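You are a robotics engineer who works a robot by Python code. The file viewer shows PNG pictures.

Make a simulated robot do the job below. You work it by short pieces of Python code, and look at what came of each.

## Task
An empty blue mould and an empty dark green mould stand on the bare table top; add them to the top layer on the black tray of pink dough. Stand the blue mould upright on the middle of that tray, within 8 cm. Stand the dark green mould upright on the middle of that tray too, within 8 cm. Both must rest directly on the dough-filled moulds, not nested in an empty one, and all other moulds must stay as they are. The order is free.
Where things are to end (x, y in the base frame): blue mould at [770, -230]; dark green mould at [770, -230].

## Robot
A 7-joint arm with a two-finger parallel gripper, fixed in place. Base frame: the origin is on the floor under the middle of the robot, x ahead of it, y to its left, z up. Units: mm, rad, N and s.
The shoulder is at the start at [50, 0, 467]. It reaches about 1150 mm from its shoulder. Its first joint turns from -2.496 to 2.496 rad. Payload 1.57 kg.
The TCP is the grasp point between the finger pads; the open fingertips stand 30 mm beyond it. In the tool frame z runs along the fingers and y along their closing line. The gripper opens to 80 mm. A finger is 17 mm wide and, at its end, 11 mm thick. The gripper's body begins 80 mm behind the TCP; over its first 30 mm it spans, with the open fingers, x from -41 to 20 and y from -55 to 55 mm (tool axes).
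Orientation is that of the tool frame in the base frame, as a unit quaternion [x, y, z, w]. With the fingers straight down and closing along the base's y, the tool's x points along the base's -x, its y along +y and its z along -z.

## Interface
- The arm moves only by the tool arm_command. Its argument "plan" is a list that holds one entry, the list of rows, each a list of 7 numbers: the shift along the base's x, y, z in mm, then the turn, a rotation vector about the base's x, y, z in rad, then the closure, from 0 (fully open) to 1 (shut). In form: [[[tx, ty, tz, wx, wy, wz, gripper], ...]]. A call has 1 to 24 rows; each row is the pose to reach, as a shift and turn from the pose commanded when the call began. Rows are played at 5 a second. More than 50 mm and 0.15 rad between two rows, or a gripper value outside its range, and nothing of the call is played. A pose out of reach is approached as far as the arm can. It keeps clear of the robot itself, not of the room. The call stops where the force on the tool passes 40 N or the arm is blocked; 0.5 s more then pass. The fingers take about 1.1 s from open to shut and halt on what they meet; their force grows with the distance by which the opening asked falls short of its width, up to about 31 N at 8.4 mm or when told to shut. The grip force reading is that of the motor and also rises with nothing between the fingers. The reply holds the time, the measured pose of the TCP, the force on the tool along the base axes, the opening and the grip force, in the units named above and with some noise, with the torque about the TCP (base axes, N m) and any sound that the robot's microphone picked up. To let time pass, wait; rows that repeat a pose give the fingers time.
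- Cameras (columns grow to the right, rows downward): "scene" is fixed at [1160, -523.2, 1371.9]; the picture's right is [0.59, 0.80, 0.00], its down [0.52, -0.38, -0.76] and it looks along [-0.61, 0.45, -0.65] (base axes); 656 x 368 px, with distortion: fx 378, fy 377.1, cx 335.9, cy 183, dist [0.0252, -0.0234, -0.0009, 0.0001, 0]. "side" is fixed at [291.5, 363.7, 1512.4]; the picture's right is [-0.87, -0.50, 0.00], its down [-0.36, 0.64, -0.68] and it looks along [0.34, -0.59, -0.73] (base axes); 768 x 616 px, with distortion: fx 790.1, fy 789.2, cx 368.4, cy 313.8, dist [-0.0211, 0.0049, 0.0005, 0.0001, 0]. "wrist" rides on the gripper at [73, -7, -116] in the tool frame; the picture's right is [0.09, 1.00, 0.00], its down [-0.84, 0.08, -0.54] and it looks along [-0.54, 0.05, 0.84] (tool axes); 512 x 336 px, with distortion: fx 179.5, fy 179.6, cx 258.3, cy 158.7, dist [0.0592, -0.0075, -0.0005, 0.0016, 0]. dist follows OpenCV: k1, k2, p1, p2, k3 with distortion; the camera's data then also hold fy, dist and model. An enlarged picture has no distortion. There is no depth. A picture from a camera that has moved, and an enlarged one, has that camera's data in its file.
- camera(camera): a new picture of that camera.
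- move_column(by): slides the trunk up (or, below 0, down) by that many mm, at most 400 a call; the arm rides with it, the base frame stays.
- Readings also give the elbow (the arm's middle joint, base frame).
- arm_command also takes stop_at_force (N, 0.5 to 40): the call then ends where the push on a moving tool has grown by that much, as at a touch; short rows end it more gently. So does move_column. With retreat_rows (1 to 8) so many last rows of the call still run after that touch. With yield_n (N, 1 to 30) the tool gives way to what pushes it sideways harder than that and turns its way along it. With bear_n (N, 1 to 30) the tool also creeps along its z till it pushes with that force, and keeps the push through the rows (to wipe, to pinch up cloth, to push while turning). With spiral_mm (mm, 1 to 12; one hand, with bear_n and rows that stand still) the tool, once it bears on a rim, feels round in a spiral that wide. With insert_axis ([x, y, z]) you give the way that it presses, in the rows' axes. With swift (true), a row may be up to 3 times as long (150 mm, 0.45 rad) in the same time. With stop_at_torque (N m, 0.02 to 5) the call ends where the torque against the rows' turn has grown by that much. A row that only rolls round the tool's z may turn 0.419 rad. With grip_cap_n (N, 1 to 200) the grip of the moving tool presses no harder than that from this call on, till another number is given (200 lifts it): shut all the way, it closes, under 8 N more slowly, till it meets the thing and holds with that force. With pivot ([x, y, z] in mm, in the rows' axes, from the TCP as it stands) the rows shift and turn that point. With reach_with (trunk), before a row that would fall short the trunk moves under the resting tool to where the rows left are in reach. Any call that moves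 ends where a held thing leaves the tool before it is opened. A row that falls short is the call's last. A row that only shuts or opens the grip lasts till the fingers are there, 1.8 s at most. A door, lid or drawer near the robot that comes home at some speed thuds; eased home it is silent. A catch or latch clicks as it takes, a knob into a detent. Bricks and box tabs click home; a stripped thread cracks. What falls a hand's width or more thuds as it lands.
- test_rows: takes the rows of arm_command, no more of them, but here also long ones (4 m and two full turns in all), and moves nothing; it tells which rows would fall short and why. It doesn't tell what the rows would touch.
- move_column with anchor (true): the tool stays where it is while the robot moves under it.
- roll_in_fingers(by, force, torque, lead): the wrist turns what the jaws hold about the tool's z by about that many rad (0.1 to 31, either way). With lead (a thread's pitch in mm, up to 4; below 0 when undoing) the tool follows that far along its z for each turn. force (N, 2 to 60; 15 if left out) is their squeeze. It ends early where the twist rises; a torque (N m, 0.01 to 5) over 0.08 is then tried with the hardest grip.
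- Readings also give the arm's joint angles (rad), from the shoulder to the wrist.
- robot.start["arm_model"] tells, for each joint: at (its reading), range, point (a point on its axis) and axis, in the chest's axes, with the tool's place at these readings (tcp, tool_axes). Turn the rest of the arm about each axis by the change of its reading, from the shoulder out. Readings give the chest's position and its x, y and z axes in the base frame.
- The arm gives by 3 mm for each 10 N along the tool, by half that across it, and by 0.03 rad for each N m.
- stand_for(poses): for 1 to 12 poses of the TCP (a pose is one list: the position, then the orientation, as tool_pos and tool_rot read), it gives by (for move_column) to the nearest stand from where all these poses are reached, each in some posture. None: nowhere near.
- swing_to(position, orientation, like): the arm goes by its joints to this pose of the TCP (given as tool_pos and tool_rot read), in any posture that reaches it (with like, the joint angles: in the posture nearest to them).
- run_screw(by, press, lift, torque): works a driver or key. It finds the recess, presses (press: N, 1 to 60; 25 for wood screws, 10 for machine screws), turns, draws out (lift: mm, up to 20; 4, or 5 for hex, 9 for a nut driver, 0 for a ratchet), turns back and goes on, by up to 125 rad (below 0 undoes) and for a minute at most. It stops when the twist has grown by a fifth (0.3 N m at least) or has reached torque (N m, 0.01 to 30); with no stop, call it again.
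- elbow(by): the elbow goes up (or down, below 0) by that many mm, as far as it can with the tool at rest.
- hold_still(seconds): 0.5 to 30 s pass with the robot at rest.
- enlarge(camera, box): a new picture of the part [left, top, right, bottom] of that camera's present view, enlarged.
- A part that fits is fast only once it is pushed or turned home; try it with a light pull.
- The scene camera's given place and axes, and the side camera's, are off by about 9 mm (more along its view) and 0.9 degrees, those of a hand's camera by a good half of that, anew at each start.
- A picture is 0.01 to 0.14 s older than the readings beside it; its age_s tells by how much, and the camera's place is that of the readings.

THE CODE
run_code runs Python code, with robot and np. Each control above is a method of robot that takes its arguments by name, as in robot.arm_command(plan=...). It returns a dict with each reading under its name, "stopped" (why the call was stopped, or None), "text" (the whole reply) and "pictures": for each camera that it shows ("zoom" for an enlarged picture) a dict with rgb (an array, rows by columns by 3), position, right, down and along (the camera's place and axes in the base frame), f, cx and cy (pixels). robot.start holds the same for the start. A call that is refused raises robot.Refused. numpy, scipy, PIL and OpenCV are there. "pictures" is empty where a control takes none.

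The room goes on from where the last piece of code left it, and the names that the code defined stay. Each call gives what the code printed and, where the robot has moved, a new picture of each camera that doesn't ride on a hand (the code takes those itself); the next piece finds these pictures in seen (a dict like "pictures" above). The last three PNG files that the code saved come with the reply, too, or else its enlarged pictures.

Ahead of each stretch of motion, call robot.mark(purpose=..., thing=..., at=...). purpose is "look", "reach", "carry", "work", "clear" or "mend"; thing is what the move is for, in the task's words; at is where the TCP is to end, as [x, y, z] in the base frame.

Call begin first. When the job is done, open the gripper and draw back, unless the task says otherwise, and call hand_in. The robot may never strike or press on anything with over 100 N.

Request:
begin()

```text
The code runs in /workdir/runs/start0.
t: 0.0
tool_pos: [394.8, -32.3, 736.9]
tool_rot: [0.0, 1.0, -0.001, -0.002]
force: [-0.7, 0.5, -0.5]
wrist_torque: [0.01, 0.02, 0.02]
grip_width: 79.9
gripper_force: 0.0
joint angles: [0.161, -0.03, -0.052, 0.424, 0.105, 0.513, -0.175]
elbow: [167.3, 6.2, 1059.0]
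trunk travel left (down, up): [-187.0, 23.0]
chest position: [0.2, -0.2, 550.8]
chest axes: [[1.0, 0.0, -0.0005], [0.0, 1.0, -0.0009], [0.0005, 0.0009, 1.0]]
at 0 s; pictures: scene, side
```

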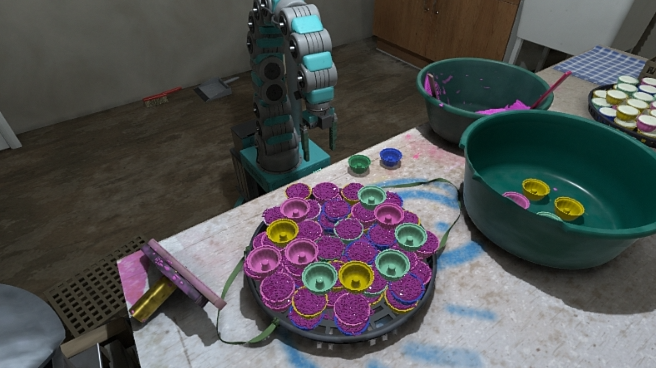

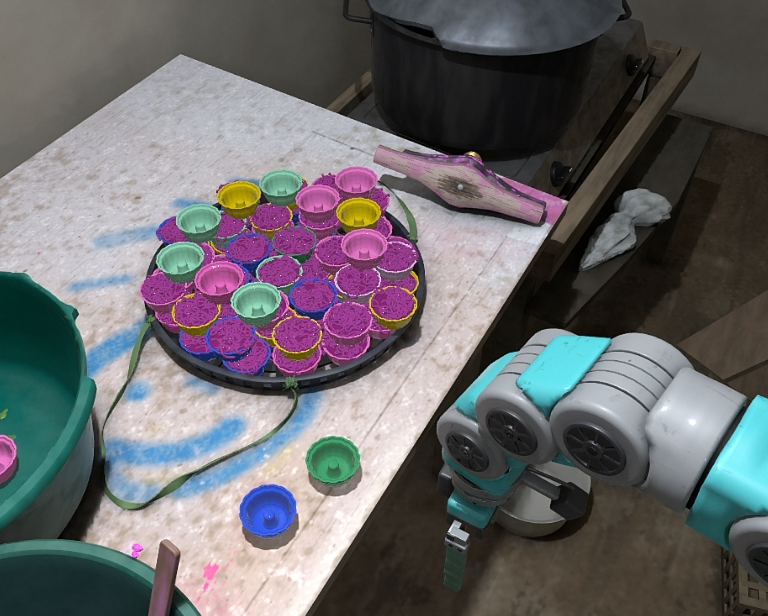

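```python
from PIL import Image
print(robot.start.keys())
print(robot.start['arm_model'])
for k,v in robot.start['pictures'].items():
    print(k,{a:b for a,b in v.items() if a!='rgb'})
def sv(p,name,scale=1):
    im=Image.fromarray(p['rgb'])
    if scale!=1: im=im.resize((int(im.width*scale),int(im.height*scale)),Image.LANCZOS)
    im.save(name)
z1=robot.enlarge(camera='side',box=[130,150,440,400])['pictures']['zoom']
z2=robot.enlarge(camera='side',box=[220,420,380,550])['pictures']['zoom']
z3=robot.enlarge(camera='scene',box=[230,170,450,350])['pictures']['zoom']
for z in (z1,z2,z3): print(z['rgb'].shape,{a:b for a,b in z.items() if a!='rgb'})
sv(z1,'z1.png');sv(z2,'z2.png');sv(z3,'z3.png')
```

```text
dict_keys(['stopped', 'text', 't', 'tool_pos', 'tool_rot', 'force', 'wrist_torque', 'grip_width', 'gripper_force', 'joint angles', 'elbow', 'trunk travel left (down, up)', 'chest position', 'chest axes', 'pictures', 'arm_model'])
{'at': [0.16092, -0.03002, -0.05271, 0.42324, 0.10472, 0.51313, -0.17418], 'range': [[-2.46091, 2.46091], [-0.41888, 0.64577], [-0.62832, 0.62832], [-0.29671, 0.64577], [-2.86234, 2.86234], [-0.68068, 0.68068], [-3.00197, 3.00197]], 'point': [[49.8, -0.4, -84.7], [43.3, 0.4, 144.1], [31.1, 6.1, 287.3], [165.9, 6.0, 505.7], [236.8, -6.5, 503.4], [394.4, -34.1, 401.4], [394.4, -34.0, 341.4]], 'axis': [[0.0005, 0.0009, -1.0], [0.4809, 2.9612, 0.003], [1.9661, -0.3195, 0.18], [0.6751, 3.9207, -0.415], [0.9844, -0.1729, -0.0316], [0.5189, 2.9548, 0.0023], [0.0, 0.0008, -1.0]], 'slides': [False, False, False, False, False, False, False], 'tcp': [394.4, -33.9, 186.4], 'tool_axes': [[-1.0, -0.0003, 0.0], [-0.0003, 1.0, 0.0008], [0.0, 0.0008, -1.0]]}
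scene {'position': array([1160. , -523.2, 1371.9]), 'right': array([0.5939, 0.8045, 0.    ]), 'down': array([ 0.5206, -0.3843, -0.7624]), 'along': array([-0.6134,  0.4528, -0.6471]), 'f': 378.0, 'cx': 335.9, 'cy': 183.0, 'fy': 377.1, 'dist': array([ 0.0252, -0.0234, -0.0009,  0.0001,  0.    ]), 'model': 'radial', 'age_s': 0.103}
wrist {'position': array([322.1, -38.3, 853.1]), 'right': array([-9.290e-02,  9.957e-01, -4.000e-04]), 'down': array([0.8375, 0.0783, 0.5409]), 'along': array([ 0.5385,  0.05  , -0.8411]), 'f': 179.5, 'cx': 258.3, 'cy': 158.7, 'fy': 179.6, 'dist': array([ 0.0592, -0.0075, -0.0005,  0.0016,  0.    ]), 'model': 'radial', 'age_s': 0.122}
side {'position': array([ 291.5,  363.7, 1512.4]), 'right': array([-0.868 , -0.4965,  0.    ]), 'down': array([-0.3641,  0.6364, -0.68  ]), 'along': array([ 0.3376, -0.5903, -0.7332]), 'f': 790.1, 'cx': 368.4, 'cy': 313.8, 'fy': 789.2, 'dist': array([-0.0211,  0.0049,  0.0005,  0.0001,  0.    ]), 'model': 'radial', 'age_s': 0.116}
(614, 768, 3) {'position': array([ 291.5,  363.7, 1512.4]), 'right': array([-0.868 , -0.4965,  0.    ]), 'down': array([-0.3641,  0.6364, -0.68  ]), 'along': array([ 0.3376, -0.5903, -0.7332]), 'f': 1933.9, 'cx': 588.9, 'cy': 402.6, 'age_s': 0.116}
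(614, 768, 3) {'position': array([ 291.5,  363.7, 1512.4]), 'right': array([-0.868 , -0.4965,  0.    ]), 'down': array([-0.3641,  0.6364, -0.68  ]), 'along': array([ 0.3376, -0.5903, -0.7332]), 'f': 3716.9, 'cx': 706.5, 'cy': -500.4, 'age_s': 0.116}
(373, 656, 3) {'position': array([1160. , -523.2, 1371.9]), 'right': array([0.5939, 0.8045, 0.    ]), 'down': array([ 0.5206, -0.3843, -0.7624]), 'along': array([-0.6134,  0.4528, -0.6471]), 'f': 783.7, 'cx': 319.5, 'cy': 26.9, 'age_s': 0.103}
at 0 s; pictures: z1.png, z2.png, z3.png
```

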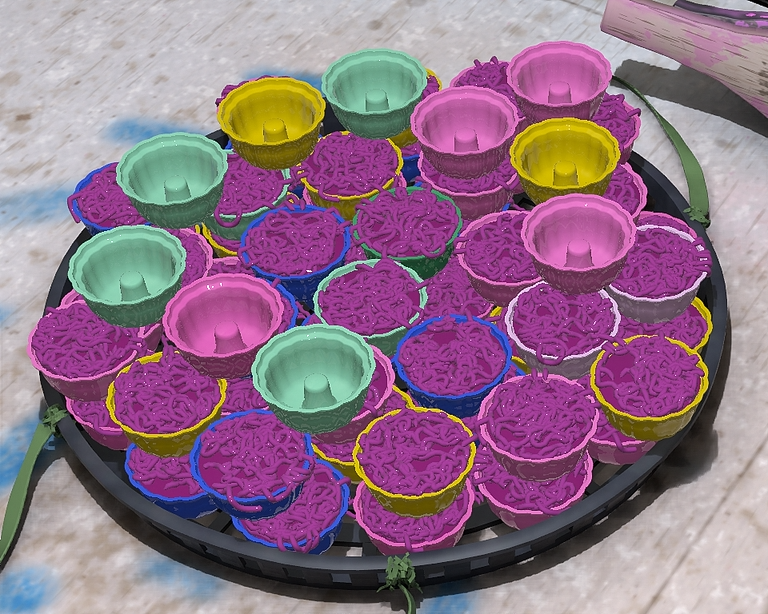

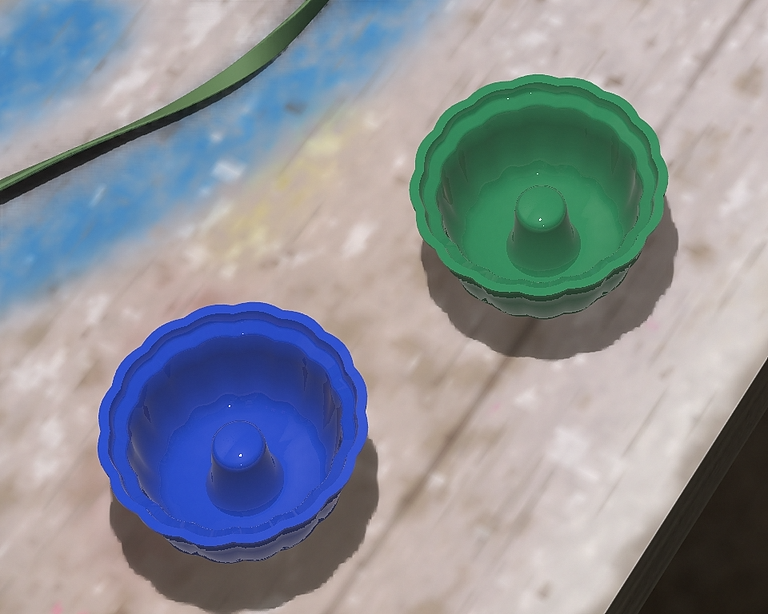

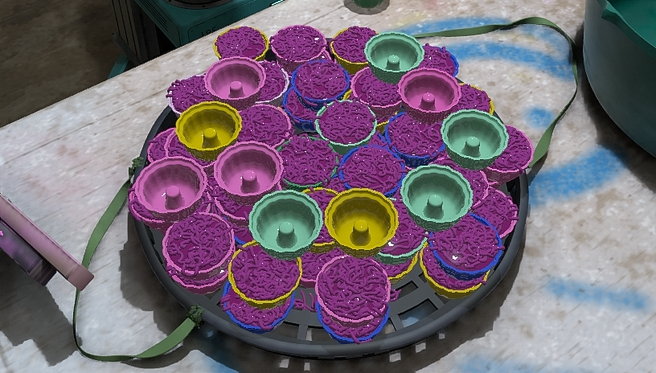

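```python
z4=robot.enlarge(camera='scene',box=[325,130,425,190])['pictures']['zoom']
z5=robot.enlarge(camera='scene',box=[270,195,440,295])['pictures']['zoom']
w0=robot.camera(camera='wrist')['pictures']['wrist']
for z in (z4,z5,w0): print(z['rgb'].shape,{a:b for a,b in z.items() if a!='rgb'})
sv(z4,'z4.png',2);sv(z5,'z5.png',2);sv(w0,'w0.png',2)
```

```text
(373, 656, 3) {'position': array([1160. , -523.2, 1371.9]), 'right': array([0.5939, 0.8045, 0.    ]), 'down': array([ 0.5206, -0.3843, -0.7624]), 'along': array([-0.6134,  0.4528, -0.6471]), 'f': 2344.6, 'cx': 85.6, 'cy': 329.2, 'age_s': 0.103}
(373, 656, 3) {'position': array([1160. , -523.2, 1371.9]), 'right': array([0.5939, 0.8045, 0.    ]), 'down': array([ 0.5206, -0.3843, -0.7624]), 'along': array([-0.6134,  0.4528, -0.6471]), 'f': 1408.3, 'cx': 257.0, 'cy': -44.9, 'age_s': 0.103}
(336, 512, 3) {'position': array([322.1, -38.3, 853.1]), 'right': array([-9.290e-02,  9.957e-01, -4.000e-04]), 'down': array([0.8375, 0.0783, 0.5409]), 'along': array([ 0.5385,  0.05  , -0.8411]), 'f': 179.5, 'cx': 258.3, 'cy': 158.7, 'fy': 179.6, 'dist': array([ 0.0592, -0.0075, -0.0005,  0.0016,  0.    ]), 'model': 'radial', 'age_s': 0.122}
at 0 s; pictures: z4.png, z5.png, w0.png
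```

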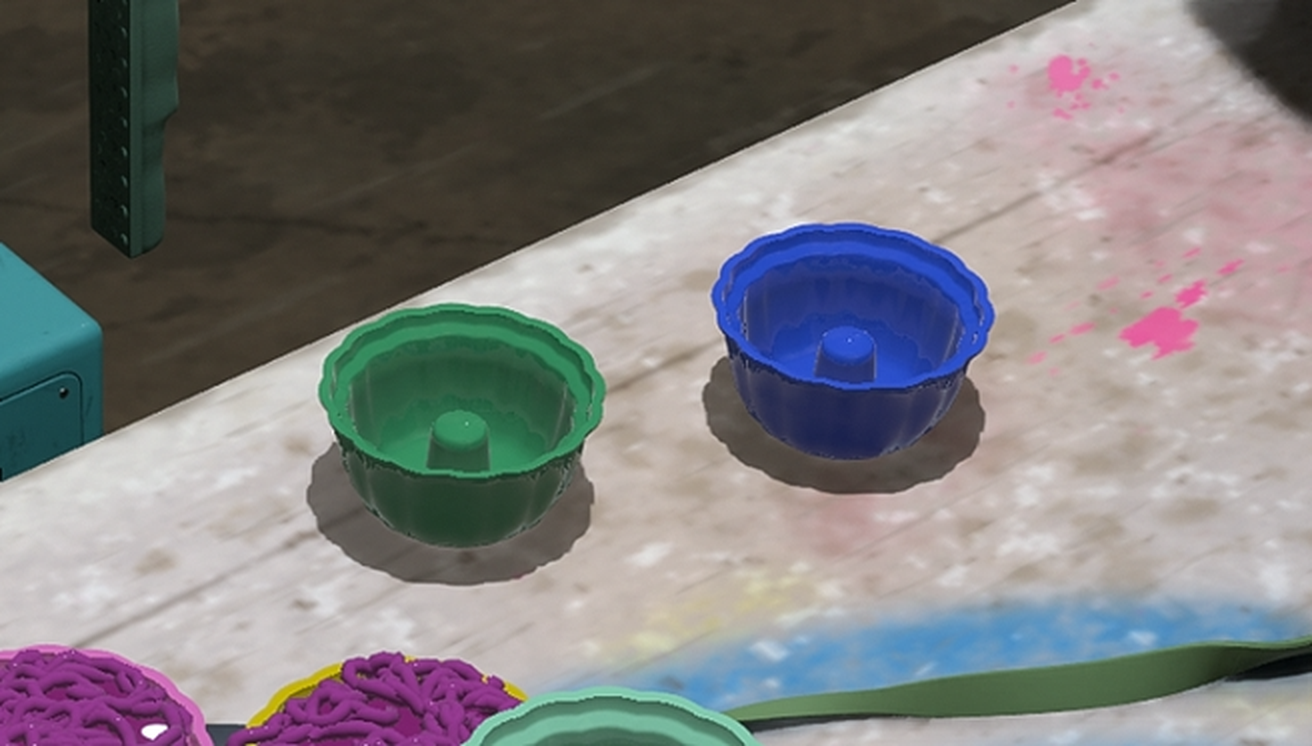

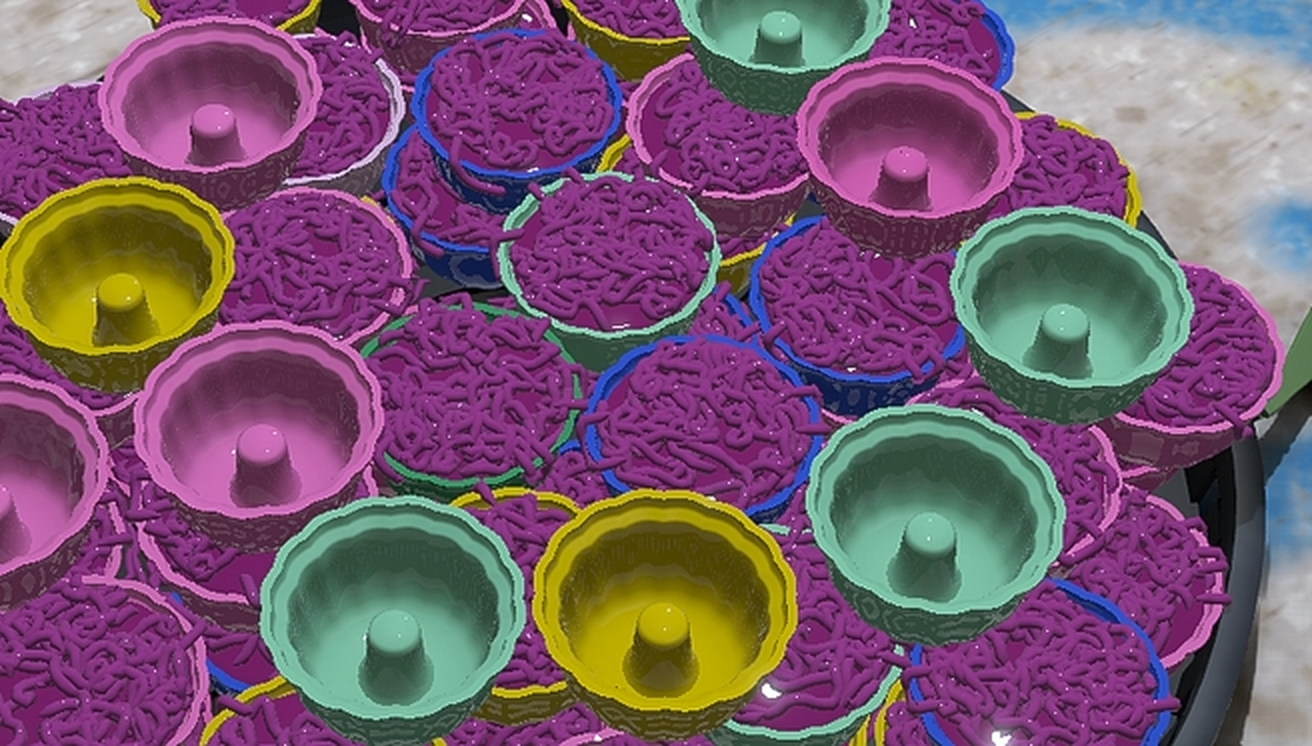

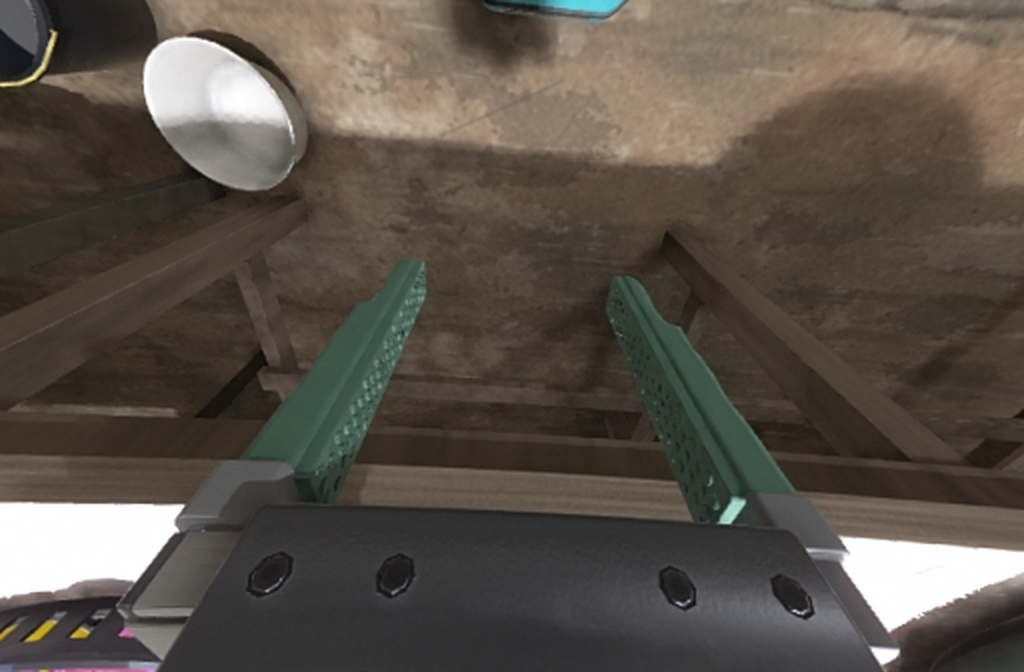

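```python
import cv2
def ray(p,u,v):
    if 'dist' in p:
        K=np.array([[p['f'],0,p['cx']],[0,p.get('fy',p['f']),p['cy']],[0,0,1]])
        x,y=cv2.undistortPoints(np.array([[[u,v]]],float),K,np.array(p['dist']))[0,0]
    else:
        x=(u-p['cx'])/p['f'];y=(v-p['cy'])/p['f']
    d=p['right']*x+p['down']*y+p['along']
    return np.array(p['position']),d/np.linalg.norm(d)
def proj(p,X):
    X=np.atleast_2d(X)-p['position']
    c=np.stack([X@p['right'],X@p['down'],X@p['along']],1)
    if 'dist' in p:
        K=np.array([[p['f'],0,p['cx']],[0,p.get('fy',p['f']),p['cy']],[0,0,1]])
        return cv2.projectPoints(c,np.zeros(3),np.zeros(3),K,np.array(p['dist']))[0][:,0]
    return np.stack([p['cx']+p['f']*c[:,0]/c[:,2],p['cy']+p['f']*c[:,1]/c[:,2]],1)
def tri(rs):
    A=np.zeros((3,3));b=np.zeros(3)
    for o,d in rs:
        M=np.eye(3)-np.outer(d,d);A+=M;b+=M@o
    X=np.linalg.solve(A,b)
    return X,[np.linalg.norm(np.cross(X-o,d)) for o,d in rs]
def onz(p,u,v,z):
    o,d=ray(p,u,v);return o+d*(z-o[2])/d[2]
np.set_printoptions(precision=1,suppress=True)
pairs={
'green':((z2,539,186),(z4,231,195.5)),
'blue':((z2,233,424),(z4,426.5,153)),
'green_post':((z2,540,205),(z4,230,213)),
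'blue_post':((z2,238,444),(z4,423,172)),
'e_yellowA':((z1,271,109),(z5,332,299)),
'e_mintA':((z1,374,80),(z5,196,303)),
'e_pinkA':((z1,464,119),(z5,129.5,210)),
'e_yellowB':((z1,565,152),(z5,58,133)),
'e_pinkB':((z1,578,232),(z5,104.5,48)),
'e_mintB':((z1,172,167),(z5,467,254)),
'e_mintC':((z1,127,264),(z5,536,149)),
'e_pinkC':((z1,223,314),(z5,455,69)),
'f_mint':((z1,370,300),(z5,304.5,127)),
'f_blue1':((z1,295,244),(z5,351,214)),
'f_green':((z1,407,224),(z5,233,197)),
'f_blue2':((z1,453,356),(z5,259,52)),
}
P={}
for k,(a,b) in pairs.items():
    X,e=tri([ray(*a),ray(*b)]);P[k]=X
    print(k,X,np.round(e,1), 'r',np.hypot(X[0]-770,X[1]+230).round(1))
for k,w in (('green',258),('blue',270)):
    print(k,w/z2['f']*((P[k]-z2['position'])@z2['along']))
for k,w in (('green',144),('blue',142)):
    print(k,w/z4['f']*((P[k]-z4['position'])@z4['along']))
z6=robot.enlarge(camera='side',box=[400,480,540,600])['pictures']['zoom']
z7=robot.enlarge(camera='scene',box=[270,100,380,170])['pictures']['zoom']
sv(z6,'z6.png',1.5);sv(z7,'z7.png',2)
for z in (z6,z7):
    print(proj(z,[[394.8,-32.3+40,706.9],[394.8,-32.3-40,706.9]]))
```

```text
green [560.2 -14.2 780.9] [7.6 7.6] r 301.0
blue [587.2  70.5 781.3] [8.2 8.2] r 351.8
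green_post [560.5 -14.6 772.1] [7.6 7.6] r 300.5
blue_post [587.2  69.9 771.5] [8. 8.] r 351.2
e_yellowA [ 865.7 -273.5  843.2] [7.8 7.8] r 105.1
e_mintA [ 830.6 -323.2  842.5] [7.4 7.4] r 111.1
e_pinkA [ 767.8 -318.3  842.8] [7.2 7.2] r 88.4
e_yellowB [ 704.9 -320.6  843.6] [6.9 6.9] r 111.6
e_pinkB [ 666.8 -269.1  843.9] [6.6 6.6] r 110.3
e_mintB [ 883.4 -208.   843.2] [8.2 8.2] r 115.5
e_mintC [ 856.3 -136.7  843.5] [8.5 8.5] r 127.2
e_pinkC [ 791.  -130.9  844.3] [8.2 8.2] r 101.3
f_mint [ 753.5 -200.7  812.3] [7.6 7.6] r 33.7
f_blue1 [ 813.7 -217.8  811. ] [7.6 7.6] r 45.4
f_green [ 769.4 -259.4  811.8] [7.7 7.7] r 29.4
f_blue2 [ 693.3 -186.5  813.5] [7.6 7.6] r 88.1
green 59.00697804291706
blue 58.75960260399878
green 60.23842951131461
blue 60.70782115414227
[[284.6 516.5]
 [442.9 212.1]]
[[337.7 273.8]
 [218.7 324.3]]
at 0 s; pictures: z6.png, z7.png
```

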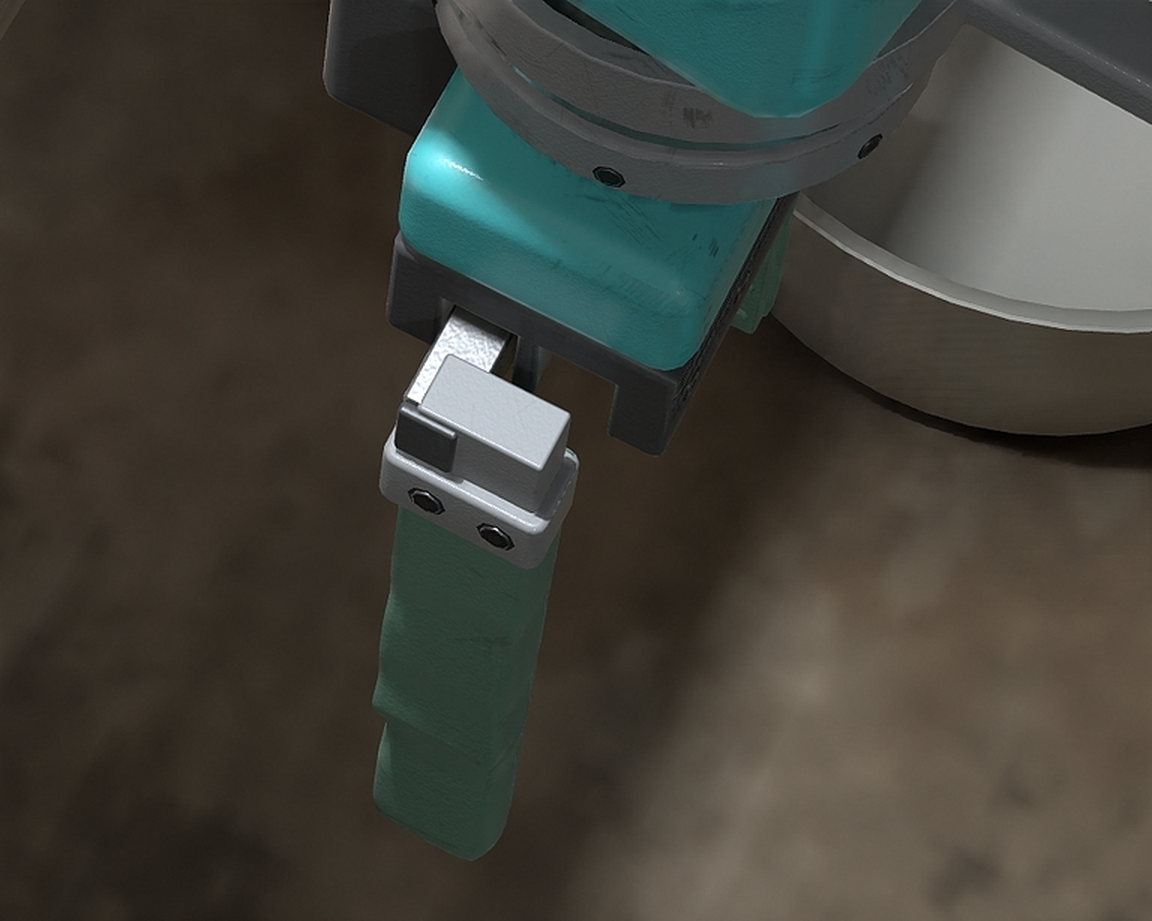

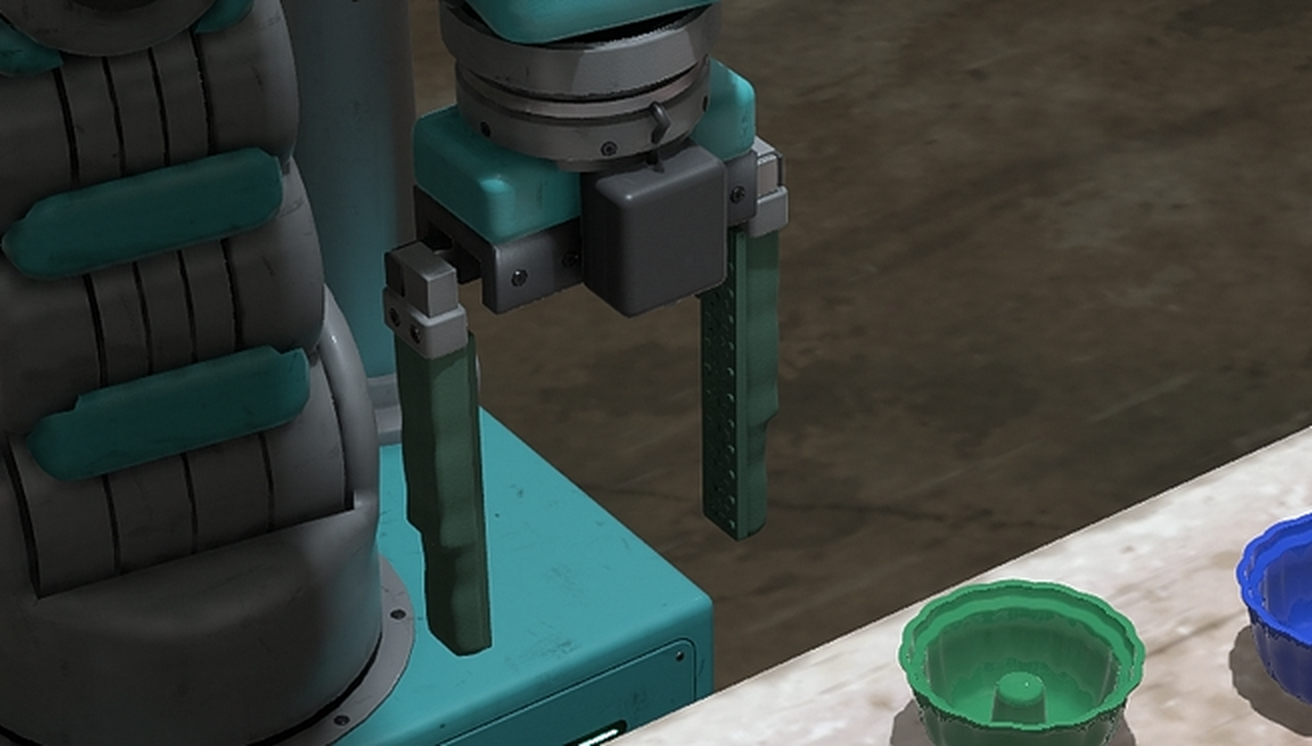

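```python
from scipy.optimize import least_squares
from scipy.spatial.transform import Rotation as R
def camname(p):
    if abs(p['position'][2]-1371.9)<1: return 'scene'
    if abs(p['position'][2]-1512.4)<1: return 'side'
    return 'wrist'
CAL={'scene':np.zeros(6),'side':np.zeros(6),'wrist':np.zeros(6)}
def cor(p,cal=None):
    c=(cal or CAL)[camname(p)]
    B=np.stack([p['right'],p['down'],p['along']],1)
    B2=B@R.from_rotvec(c[3:]).as_matrix()
    q=dict(p);q['position']=p['position']+B@c[:3];q['right'],q['down'],q['along']=B2.T
    return q
def toolpt(r,l): return np.array(r['tool_pos'])+R.from_quat(r['tool_rot']).apply(l)
s0=robot.start
known=[(z7,369,270.5,toolpt(s0,[-8.5,40,30])),(z7,352,257.5,toolpt(s0,[8.5,40,30])),(z7,246,323,toolpt(s0,[-8.5,-40,30])),
       (z6,752/1.5,333/1.5,toolpt(s0,[8.5,-40,30])),(z6,425/1.5,838/1.5,toolpt(s0,[0,51,30]))]
keys=list(pairs)
def res(x):
    cal={'scene':x[:6],'side':x[6:12],'wrist':np.zeros(6)}
    out=[]
    for c in (x[:6],x[6:12]): out+=list(c[:3]/[5,5,9])+list(c[3:]/0.009)
    Xs=dict(zip(keys,x[12:].reshape(-1,3)))
    for k in keys:
        for p,u,v in pairs[k]:
            o,d=ray(cor(p,cal),u,v);out+=list(np.cross(Xs[k]-o,d)/0.6)
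    for p,u,v,X in known:
        o,d=ray(cor(p,cal),u,v);out+=list(np.cross(X-o,d)/1.5)
    ez=np.array([Xs[k][2] for k in keys if k.startswith('e_')]);out+=list((ez-ez.mean())/0.7)
    out.append((Xs['green'][2]-Xs['blue'][2])/0.3)
    return np.array(out)
x0=np.concatenate([np.zeros(12)]+[P[k] for k in keys])
s=least_squares(res,x0,x_scale='jac')
CAL['scene']=s.x[:6];CAL['side']=s.x[6:12]
print(s.cost,s.x[:3],np.degrees(s.x[3:6]),s.x[6:9],np.degrees(s.x[9:12]))
P=dict(zip(keys,s.x[12:].reshape(-1,3)))
for k in keys: print(k,P[k],np.hypot(P[k][0]-770,P[k][1]+230).round(1))
for k,w in (('green',258),('blue',270)):
    q=cor(z2);print(k,w/q['f']*((P[k]-q['position'])@q['along']))
for k,w in (('green',144),('blue',142)):
    q=cor(z4);print(k,w/q['f']*((P[k]-q['position'])@q['along']))
print('table edge',onz(cor(z2),768,358,750),onz(cor(z2),606,614,750))
Q=[0,1,0,0]
print(robot.stand_for(poses=[[560,-20,795]+Q,[587,65,795]+Q,[560,-20,910]+Q,[813,-222,915]+Q,[813,-222,855]+Q,[750,-205,915]+Q])['text'])
p0=np.array(s0['tool_pos'])
way=[[400,-30,830],[560,-20,860],[560,-20,795],[570,-30,900],[813,-222,915],[813,-222,855],[813,-222,915],[587,65,870],[587,65,795],[590,60,900],[750,-205,915],[750,-205,855]]
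print(robot.test_rows(plan=[[list(np.array(w)-p0)+[0,0,0,0] for w in way]])['text'])
```

```text
3.4336978156043245 [-4.2  0.9  5.5] [-0.2 -0.4 -0.1] [ 0.5  0.1 -1.6] [-0.1 -0.4 -0.1]
green [560.4 -18.9 775.7] 297.4
blue [586.5  66.6 775.7] 348.8
green_post [560.7 -19.3 766.8] 297.0
blue_post [586.5  66.  766. ] 348.3
e_yellowA [ 867.3 -275.8  841.4] 107.5
e_mintA [ 832.9 -325.8  841.2] 114.6
e_pinkA [ 770.5 -321.7  841.3] 91.8
e_yellowB [ 708.  -324.7  841.5] 113.2
e_pinkB [ 669.7 -273.8  841.3] 109.4
e_mintB [ 884.2 -210.   841.2] 116.0
e_mintC [ 856.7 -138.7  841. ] 125.9
e_pinkC [ 791.8 -133.8  841.3] 98.6
f_mint [ 755.1 -204.1  809.6] 29.8
f_blue1 [ 815.1 -220.5  808.7] 46.1
f_green [ 771.4 -262.8  809.7] 32.8
f_blue2 [ 695.1 -190.7  810.4] 84.5
green 59.61337970428757
blue 59.391658689284284
green 59.93283576748072
blue 60.437801532239455
table edge [499.7 -19.4 750. ] [499.5  53.2 750. ]
by: None
would fall short: row 2, 3, 4, 5, 6, 7, 8, 9, 10, 11, 12 (row 2: joint 6 at its end (1 is at the shoulder); short by 66.0 mm and 0.0 rad; no clear posture reaches the last pose from here; with reach_with the robot looks for a place from which the rows are in reach)
at 0 s; pictures: scene, side
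```

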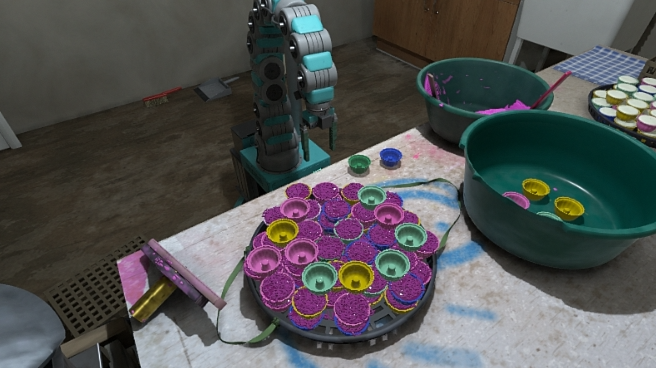

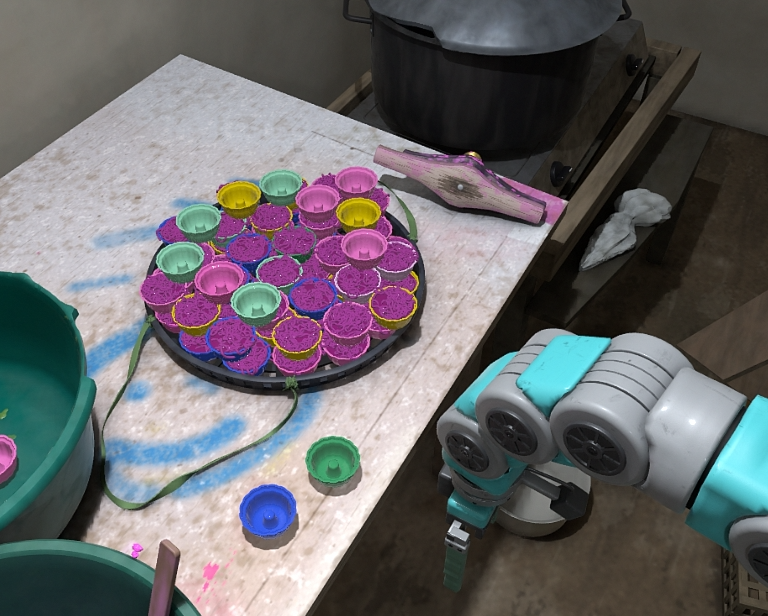

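```python
am=s0['arm_model']
q0=np.array(am['at']);rng=np.array(am['range']);pts=np.array(am['point']);ax=np.array(am['axis'])
chest=np.array(s0['chest position'])
def fk(q,dz=0,allpts=False):
    Rm=np.eye(3);t=np.zeros(3);js=[]
    for i in range(7):
        js.append(Rm@pts[i]+t+chest+[0,0,dz])
        Ri=R.from_rotvec(ax[i]*(q[i]-q0[i])).as_matrix()
        t=t+Rm@(pts[i]-Ri@pts[i]);Rm=Rm@Ri
    X=Rm@np.array(am['tcp'])+t+chest+[0,0,dz];M=Rm@np.array(am['tool_axes']).T
    return (X,M,np.array(js)) if allpts else (X,M)
R0=R.from_quat([0,1,0,0])
def ori(tilt,yaw,roll=0):
    return R.from_euler('z',yaw,degrees=True)*R.from_euler('y',-tilt,degrees=True)*R0*R.from_euler('z',roll,degrees=True)
def ik(X,Rt,dz=0,qi=None):
    def f(q):
        x,M=fk(q,dz)
        return np.concatenate([x-X,300*R.from_matrix(M@Rt.as_matrix().T).as_rotvec(),0.01*(q-q0)])
    s=least_squares(f,np.clip(q0 if qi is None else qi,rng[:,0]+1e-4,rng[:,1]-1e-4),bounds=(rng[:,0],rng[:,1]))
    return s.x,np.linalg.norm(s.fun[:6])
np.set_printoptions(precision=2,suppress=True,linewidth=160)
for dz in (0,23):
  for X in ([560,-20,790],[587,66,790],[560,-20,900],[815,-222,850],[815,-222,900],[750,-205,900]):
    yaw=np.degrees(np.arctan2(X[1],X[0]-50))
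    print(dz,X,[(t,round(ik(np.array(X,float),ori(t,yaw),dz)[1],1)) for t in (0,10,15,20,25,30,35,40,45,50,60)])
```

```text
0 [560, -20, 790] [(0, np.float64(6.5)), (10, np.float64(0.0)), (15, np.float64(0.0)), (20, np.float64(0.0)), (25, np.float64(0.0)), (30, np.float64(0.0)), (35, np.float64(0.0)), (40, np.float64(0.0)), (45, np.float64(0.0)), (50, np.float64(0.0)), (60, np.float64(0.0))]
0 [587, 66, 790] [(0, np.float64(21.2)), (10, np.float64(0.0)), (15, np.float64(0.0)), (20, np.float64(0.0)), (25, np.float64(0.0)), (30, np.float64(0.0)), (35, np.float64(0.0)), (40, np.float64(0.0)), (45, np.float64(0.0)), (50, np.float64(0.0)), (60, np.float64(0.0))]
0 [560, -20, 900] [(0, np.float64(66.2)), (10, np.float64(28.1)), (15, np.float64(9.2)), (20, np.float64(0.0)), (25, np.float64(0.0)), (30, np.float64(0.0)), (35, np.float64(0.0)), (40, np.float64(0.0)), (45, np.float64(0.0)), (50, np.float64(0.0)), (60, np.float64(0.0))]
0 [815, -222, 850] [(0, np.float64(203.8)), (10, np.float64(173.3)), (15, np.float64(158.1)), (20, np.float64(143.0)), (25, np.float64(127.9)), (30, np.float64(113.0)), (35, np.float64(98.3)), (40, np.float64(83.8)), (45, np.float64(69.6)), (50, np.float64(55.8)), (60, np.float64(29.5))]
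0 [815, -222, 900] [(0, np.float64(222.7)), (10, np.float64(192.3)), (15, np.float64(177.0)), (20, np.float64(161.9)), (25, np.float64(146.8)), (30, np.float64(131.8)), (35, np.float64(117.0)), (40, np.float64(102.5)), (45, np.float64(88.2)), (50, np.float64(74.2)), (60, np.float64(47.5))]
0 [750, -205, 900] [(0, np.float64(177.4)), (10, np.float64(145.3)), (15, np.float64(130.0)), (20, np.float64(114.8)), (25, np.float64(99.5)), (30, np.float64(84.3)), (35, np.float64(69.2)), (40, np.float64(54.2)), (45, np.float64(39.4)), (50, np.float64(24.8)), (60, np.float64(0.0))]
23 [560, -20, 790] [(0, np.float64(0.0)), (10, np.float64(0.0)), (15, np.float64(0.0)), (20, np.float64(0.0)), (25, np.float64(0.0)), (30, np.float64(0.0)), (35, np.float64(0.0)), (40, np.float64(0.0)), (45, np.float64(0.0)), (50, np.float64(0.0)), (60, np.float64(0.0))]
23 [587, 66, 790] [(0, np.float64(10.4)), (10, np.float64(0.0)), (15, np.float64(0.0)), (20, np.float64(0.0)), (25, np.float64(0.0)), (30, np.float64(0.0)), (35, np.float64(0.0)), (40, np.float64(0.0)), (45, np.float64(0.0)), (50, np.float64(0.0)), (60, np.float64(0.0))]
23 [560, -20, 900] [(0, np.float64(53.1)), (10, np.float64(15.1)), (15, np.float64(0.0)), (20, np.float64(0.0)), (25, np.float64(0.0)), (30, np.float64(0.0)), (35, np.float64(0.0)), (40, np.float64(0.0)), (45, np.float64(0.0)), (50, np.float64(0.0)), (60, np.float64(0.0))]
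23 [815, -222, 850] [(0, np.float64(195.8)), (10, np.float64(165.3)), (15, np.float64(150.1)), (20, np.float64(135.0)), (25, np.float64(119.9)), (30, np.float64(105.1)), (35, np.float64(90.4)), (40, np.float64(76.0)), (45, np.float64(61.9)), (50, np.float64(48.1)), (60, np.float64(22.1))]
23 [815, -222, 900] [(0, np.float64(213.8)), (10, np.float64(183.3)), (15, np.float64(168.1)), (20, np.float64(152.9)), (25, np.float64(137.8)), (30, np.float64(122.9)), (35, np.float64(108.2)), (40, np.float64(93.6)), (45, np.float64(79.4)), (50, np.float64(65.5)), (60, np.float64(38.9))]
23 [750, -205, 900] [(0, np.float64(167.6)), (10, np.float64(135.6)), (15, np.float64(120.4)), (20, np.float64(105.1)), (25, np.float64(89.9)), (30, np.float64(74.7)), (35, np.float64(59.6)), (40, np.float64(44.6)), (45, np.float64(29.8)), (50, np.float64(15.2)), (60, np.float64(0.0))]
at 0 s; pictures: none, as the robot has not moved
```

```python
import time
t0=time.time()
for X in ([560,-20,790],[587,66,790],[587,66,890],[815,-222,850],[815,-222,895],[755,-204,850],[755,-204,895]):
    yaw=np.degrees(np.arctan2(X[1],X[0]-50))
    out=[]
    for t in (0,10,20,30,40,50,60):
        r=robot.stand_for(poses=[list(map(float,X))+list(ori(t,yaw).as_quat())])
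        out.append((t,r['by']))
        if r['by']==0: break
    print(X,out,round(time.time()-t0,1))
```

```text
[560, -20, 790] [(0, 0.0)] 0.1
[587, 66, 790] [(0, 0.0)] 0.5
[587, 66, 890] [(0, None), (10, None), (20, 0.0)] 0.8
[815, -222, 850] [(0, None), (10, None), (20, None), (30, None), (40, None), (50, 0.0)] 1.6
[815, -222, 895] [(0, None), (10, None), (20, None), (30, None), (40, None), (50, 0.0)] 2.3
[755, -204, 850] [(0, None), (10, None), (20, None), (30, 0.0)] 2.8
[755, -204, 895] [(0, None), (10, None), (20, None), (30, None), (40, 0.0)] 3.4
at 0 s; pictures: scene, side
```

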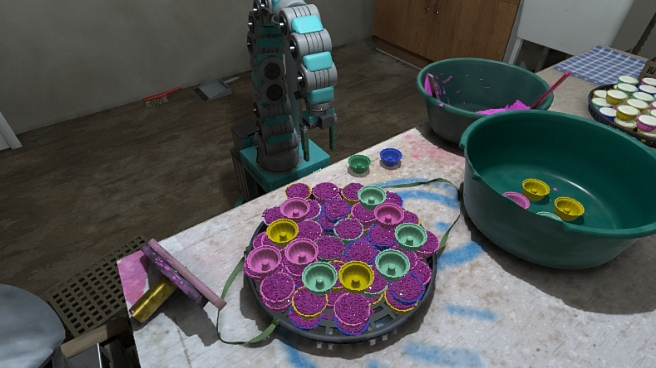

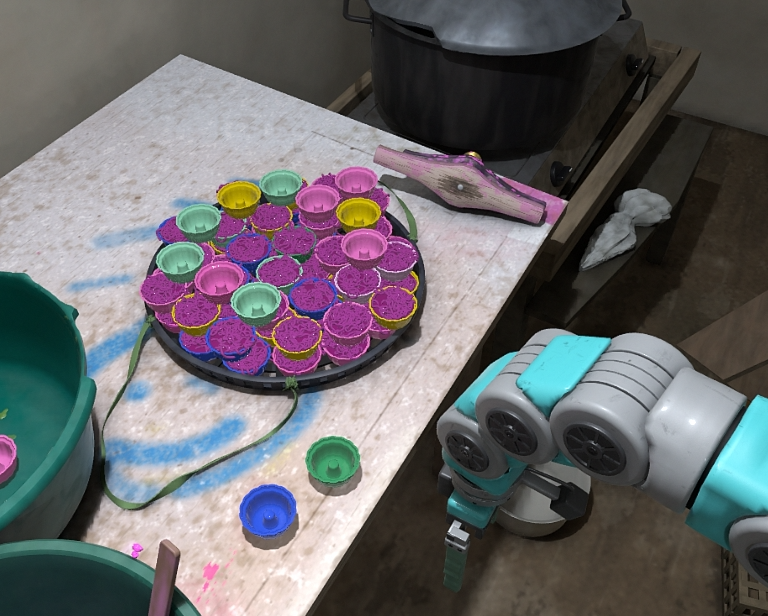

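```python
P['e_mintD']=onz(cor(z1),313,367,841.2);print(P['e_mintD'])
Rs=R.from_quat(s0['tool_rot'])
def rows_from(p0,Rs,way):
    return [[float(a) for a in list(np.array(w[0])-p0)+list((w[1]*Rs.inv()).as_rotvec())+[w[2]]] for w in way]
for T in (42,44,46,48,50):
    way=[([430,-25,800],ori(T/2,-5),0),([508,-10,822],ori(T,-10),0),([552,-17,781],ori(T,-10),0),([556,-20,860],ori(T,-10),0),([640,-120,900],ori(T,-14),0),
     ([795,-217,890],ori(T,-16),0),([808,-220,875],ori(T,-16),0),([808,-220,845],ori(T,-16),0),([770,-209,895],ori(T,-16),0),([600,-40,895],ori(T,-8),0),([535,66,822],ori(T,0),0),([578,66,781],ori(T,0),0),
     ([580,60,870],ori(T,0),0),([735,-205,900],ori(T,-16),0),([738,-205,845],ori(T,-16),0),([660,-180,930],ori(T,-16),0)]
    print(T,robot.test_rows(plan=[rows_from(p0,Rs,way)])['text'])
z8=robot.enlarge(camera='side',box=[430,430,610,600])['pictures']['zoom'];sv(z8,'z8.png',1.3)
print(proj(cor(z8),[w0['position']])*1.3,z8['f']*1.3/((w0['position']-z8['position'])@z8['along']))
z9=robot.enlarge(camera='side',box=[205,205,345,325])['pictures']['zoom'];sv(z9,'z9.png',1.5)
z10=robot.enlarge(camera='scene',box=[300,200,410,262])['pictures']['zoom'];sv(z10,'z10.png',2)
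```

```text
[ 731.84 -126.56  841.2 ]
42 would fall short: row 6, 7 (row 6: the arm can't take that pose from this posture; short by 7.0 mm and 0.0 rad; another posture of the arm reaches the last pose; with reach_with the robot looks for a place from which the rows are in reach)
44 every row is in reach
46 every row is in reach
48 every row is in reach
50 every row is in reach
[[681.03 368.77]] 5.040094665345571
at 0 s; pictures: scene, side, z8.png, z9.png, z10.png
```

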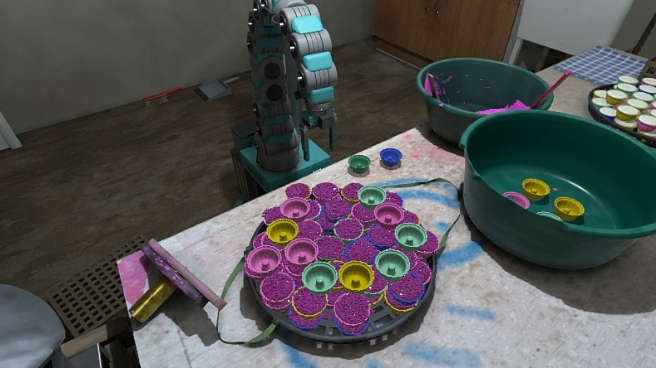

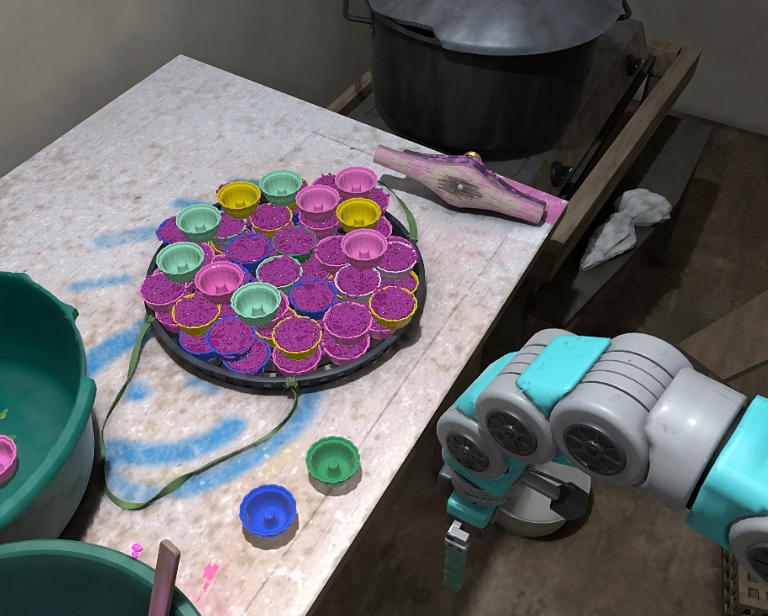

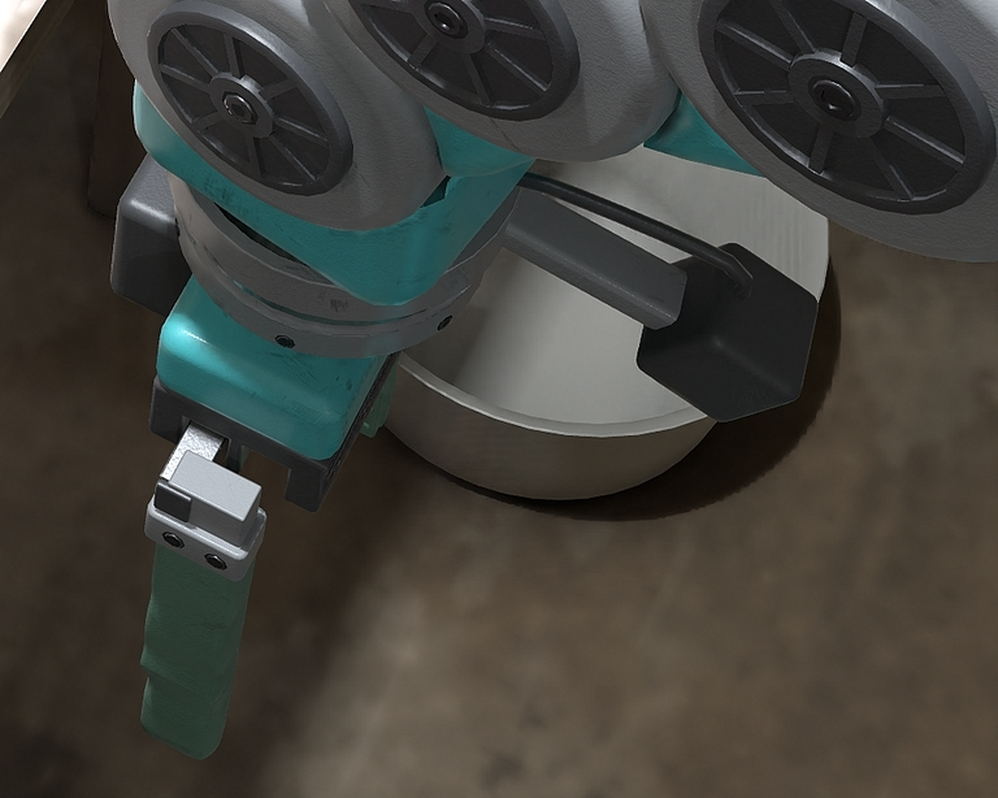

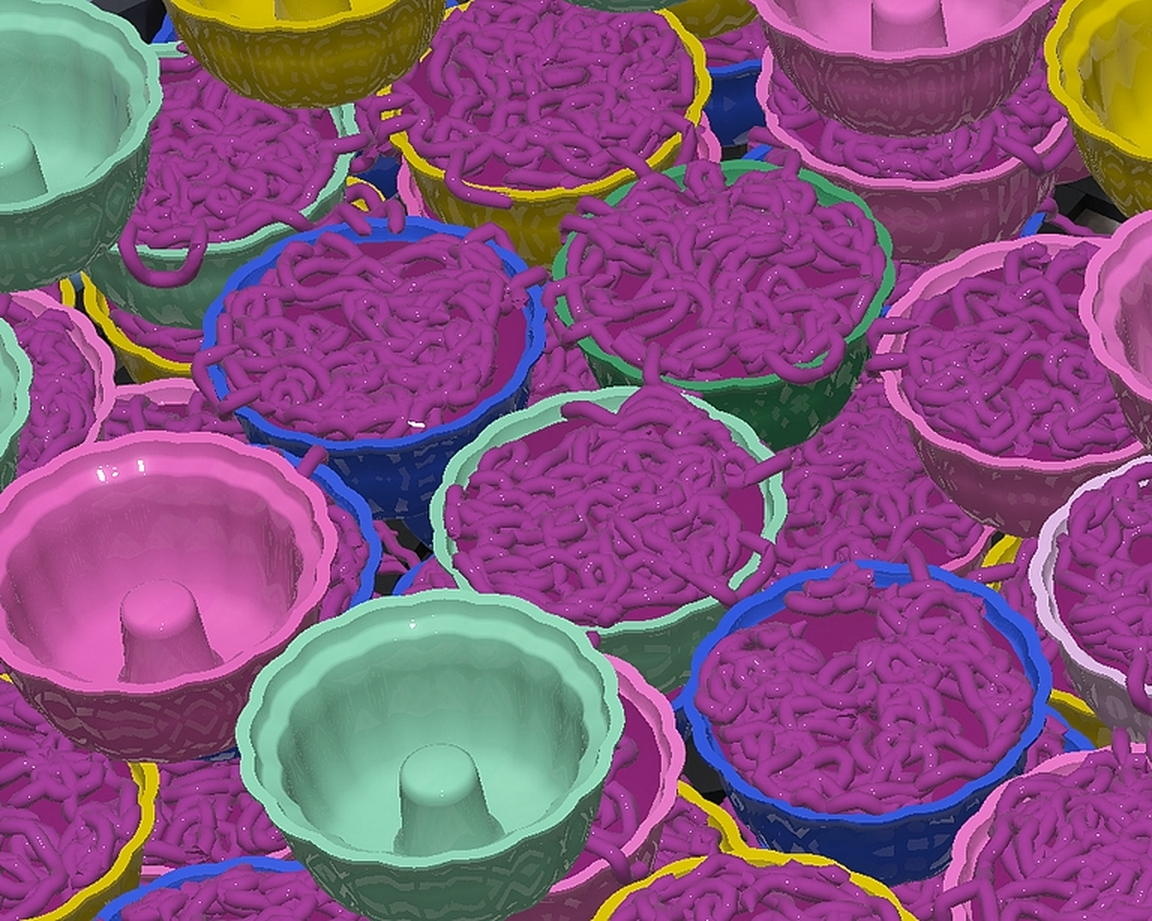

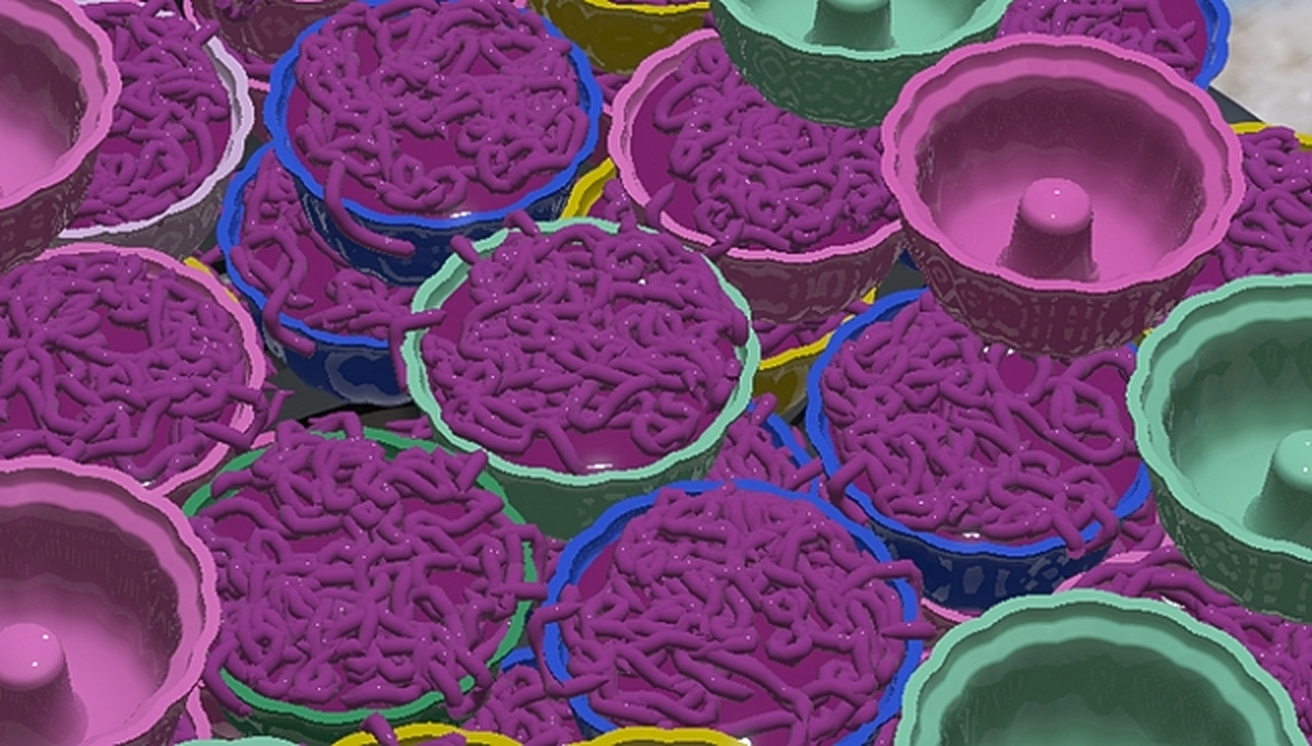

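```python
from scipy.spatial.transform import Slerp
from scipy.interpolate import PchipInterpolator
cmd={'p':np.array([394.7,-33.0,737.0]),'R':R.from_quat([0,1,0,0]),'g':0.0}
def path(points,Rend=None,gend=None,n=10,rspan=(0,1),gspan=(0,1)):
    pp=np.array([cmd['p']]+[np.array(p,float) for p in points])
    s=np.r_[0,np.cumsum(np.linalg.norm(np.diff(pp,axis=0),axis=1))];s/=s[-1]
    f=PchipInterpolator(s,pp)
    Rend=cmd['R'] if Rend is None else Rend; gend=cmd['g'] if gend is None else gend
    sl=Slerp([0,1],R.concatenate([cmd['R'],Rend]))
    out=[]
    for i in range(1,n+1):
        t=i/n;u=0.25*t+0.75*(3*t*t-2*t**3)
        a=np.clip((u-rspan[0])/(rspan[1]-rspan[0]),0,1);b=np.clip((u-gspan[0])/(gspan[1]-gspan[0]),0,1)
        out.append((f(u),sl(a),cmd['g']+(gend-cmd['g'])*b))
    return out
def play(way,**kw):
    rows=rows_from(cmd['p'],cmd['R'],way)
    r=robot.arm_command(plan=[rows],**kw)
    cmd['p'],cmd['R'],cmd['g']=np.array(way[-1][0]),way[-1][1],way[-1][2]
    if r['stopped']: cmd['p']=np.array(r['tool_pos'])
    print(r['text']);print('err',np.array(r['tool_pos'])-way[-1][0],np.degrees((R.from_quat(r['tool_rot'])*cmd['R'].inv()).as_rotvec()))
    return r
def zoom_at(cam,X,half):
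    p=cor(s0['pictures'][cam]);u,v=proj(p,X)[0];h,w=p['rgb'].shape[:2];hv=half*h/w
    return robot.enlarge(camera=cam,box=[int(max(0,u-half)),int(max(0,v-hv)),int(min(w,u+half)),int(min(h,v+hv))])['pictures']['zoom']
Rg=ori(46,-10);axg=Rg.apply([0,0,1])
Gg=P['green']+[0,0,-2]-11*axg
pre=Gg-50*axg
print(Gg,pre)
robot.mark(purpose='reach',thing='dark green mould',at=[float(a) for a in Gg])
r1=play(path([[445,-23,795],pre],Rg,0.06,n=10))
print(r1['pictures'].keys())
w1=robot.camera(camera='wrist')['pictures']['wrist'];sv(w1,'w1.png',2.5)
a1=zoom_at('side',P['green']+[-15,10,10],75);sv(a1,'a1.png',1.5)
b1=zoom_at('scene',P['green']+[-15,10,10],55);sv(b1,'b1.png',2)
```

```text
[552.65 -17.56 781.36] [517.23 -11.31 816.1 ]
t: 3.2
tool_pos: [517.2, -12.6, 816.0]
tool_rot: [0.08, 0.918, -0.036, 0.387]
force: [1.5, 0.6, -0.6]
wrist_torque: [0.0, 0.03, 0.0]
grip_width: 76.9
gripper_force: 0.1
joint angles: [-0.009, -0.091, -0.084, 0.497, 0.021, 0.213, 0.194]
elbow: [103.2, 35.6, 1046.8]
joints allow a turn about the tool's z of: [0.0, -4.014]
trunk travel left (down, up): [-187.0, 23.0]
chest position: [0.1, -0.1, 550.6]
chest axes: [[1.0, 0.0, -0.0001], [0.0, 1.0, -0.0011], [0.0001, 0.0011, 1.0]]
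err [-0.03 -1.29 -0.1 ] [-0.19  0.3  -0.06]
dict_keys([])
at 3 s; pictures: scene, side, w1.png, a1.png, b1.png
```

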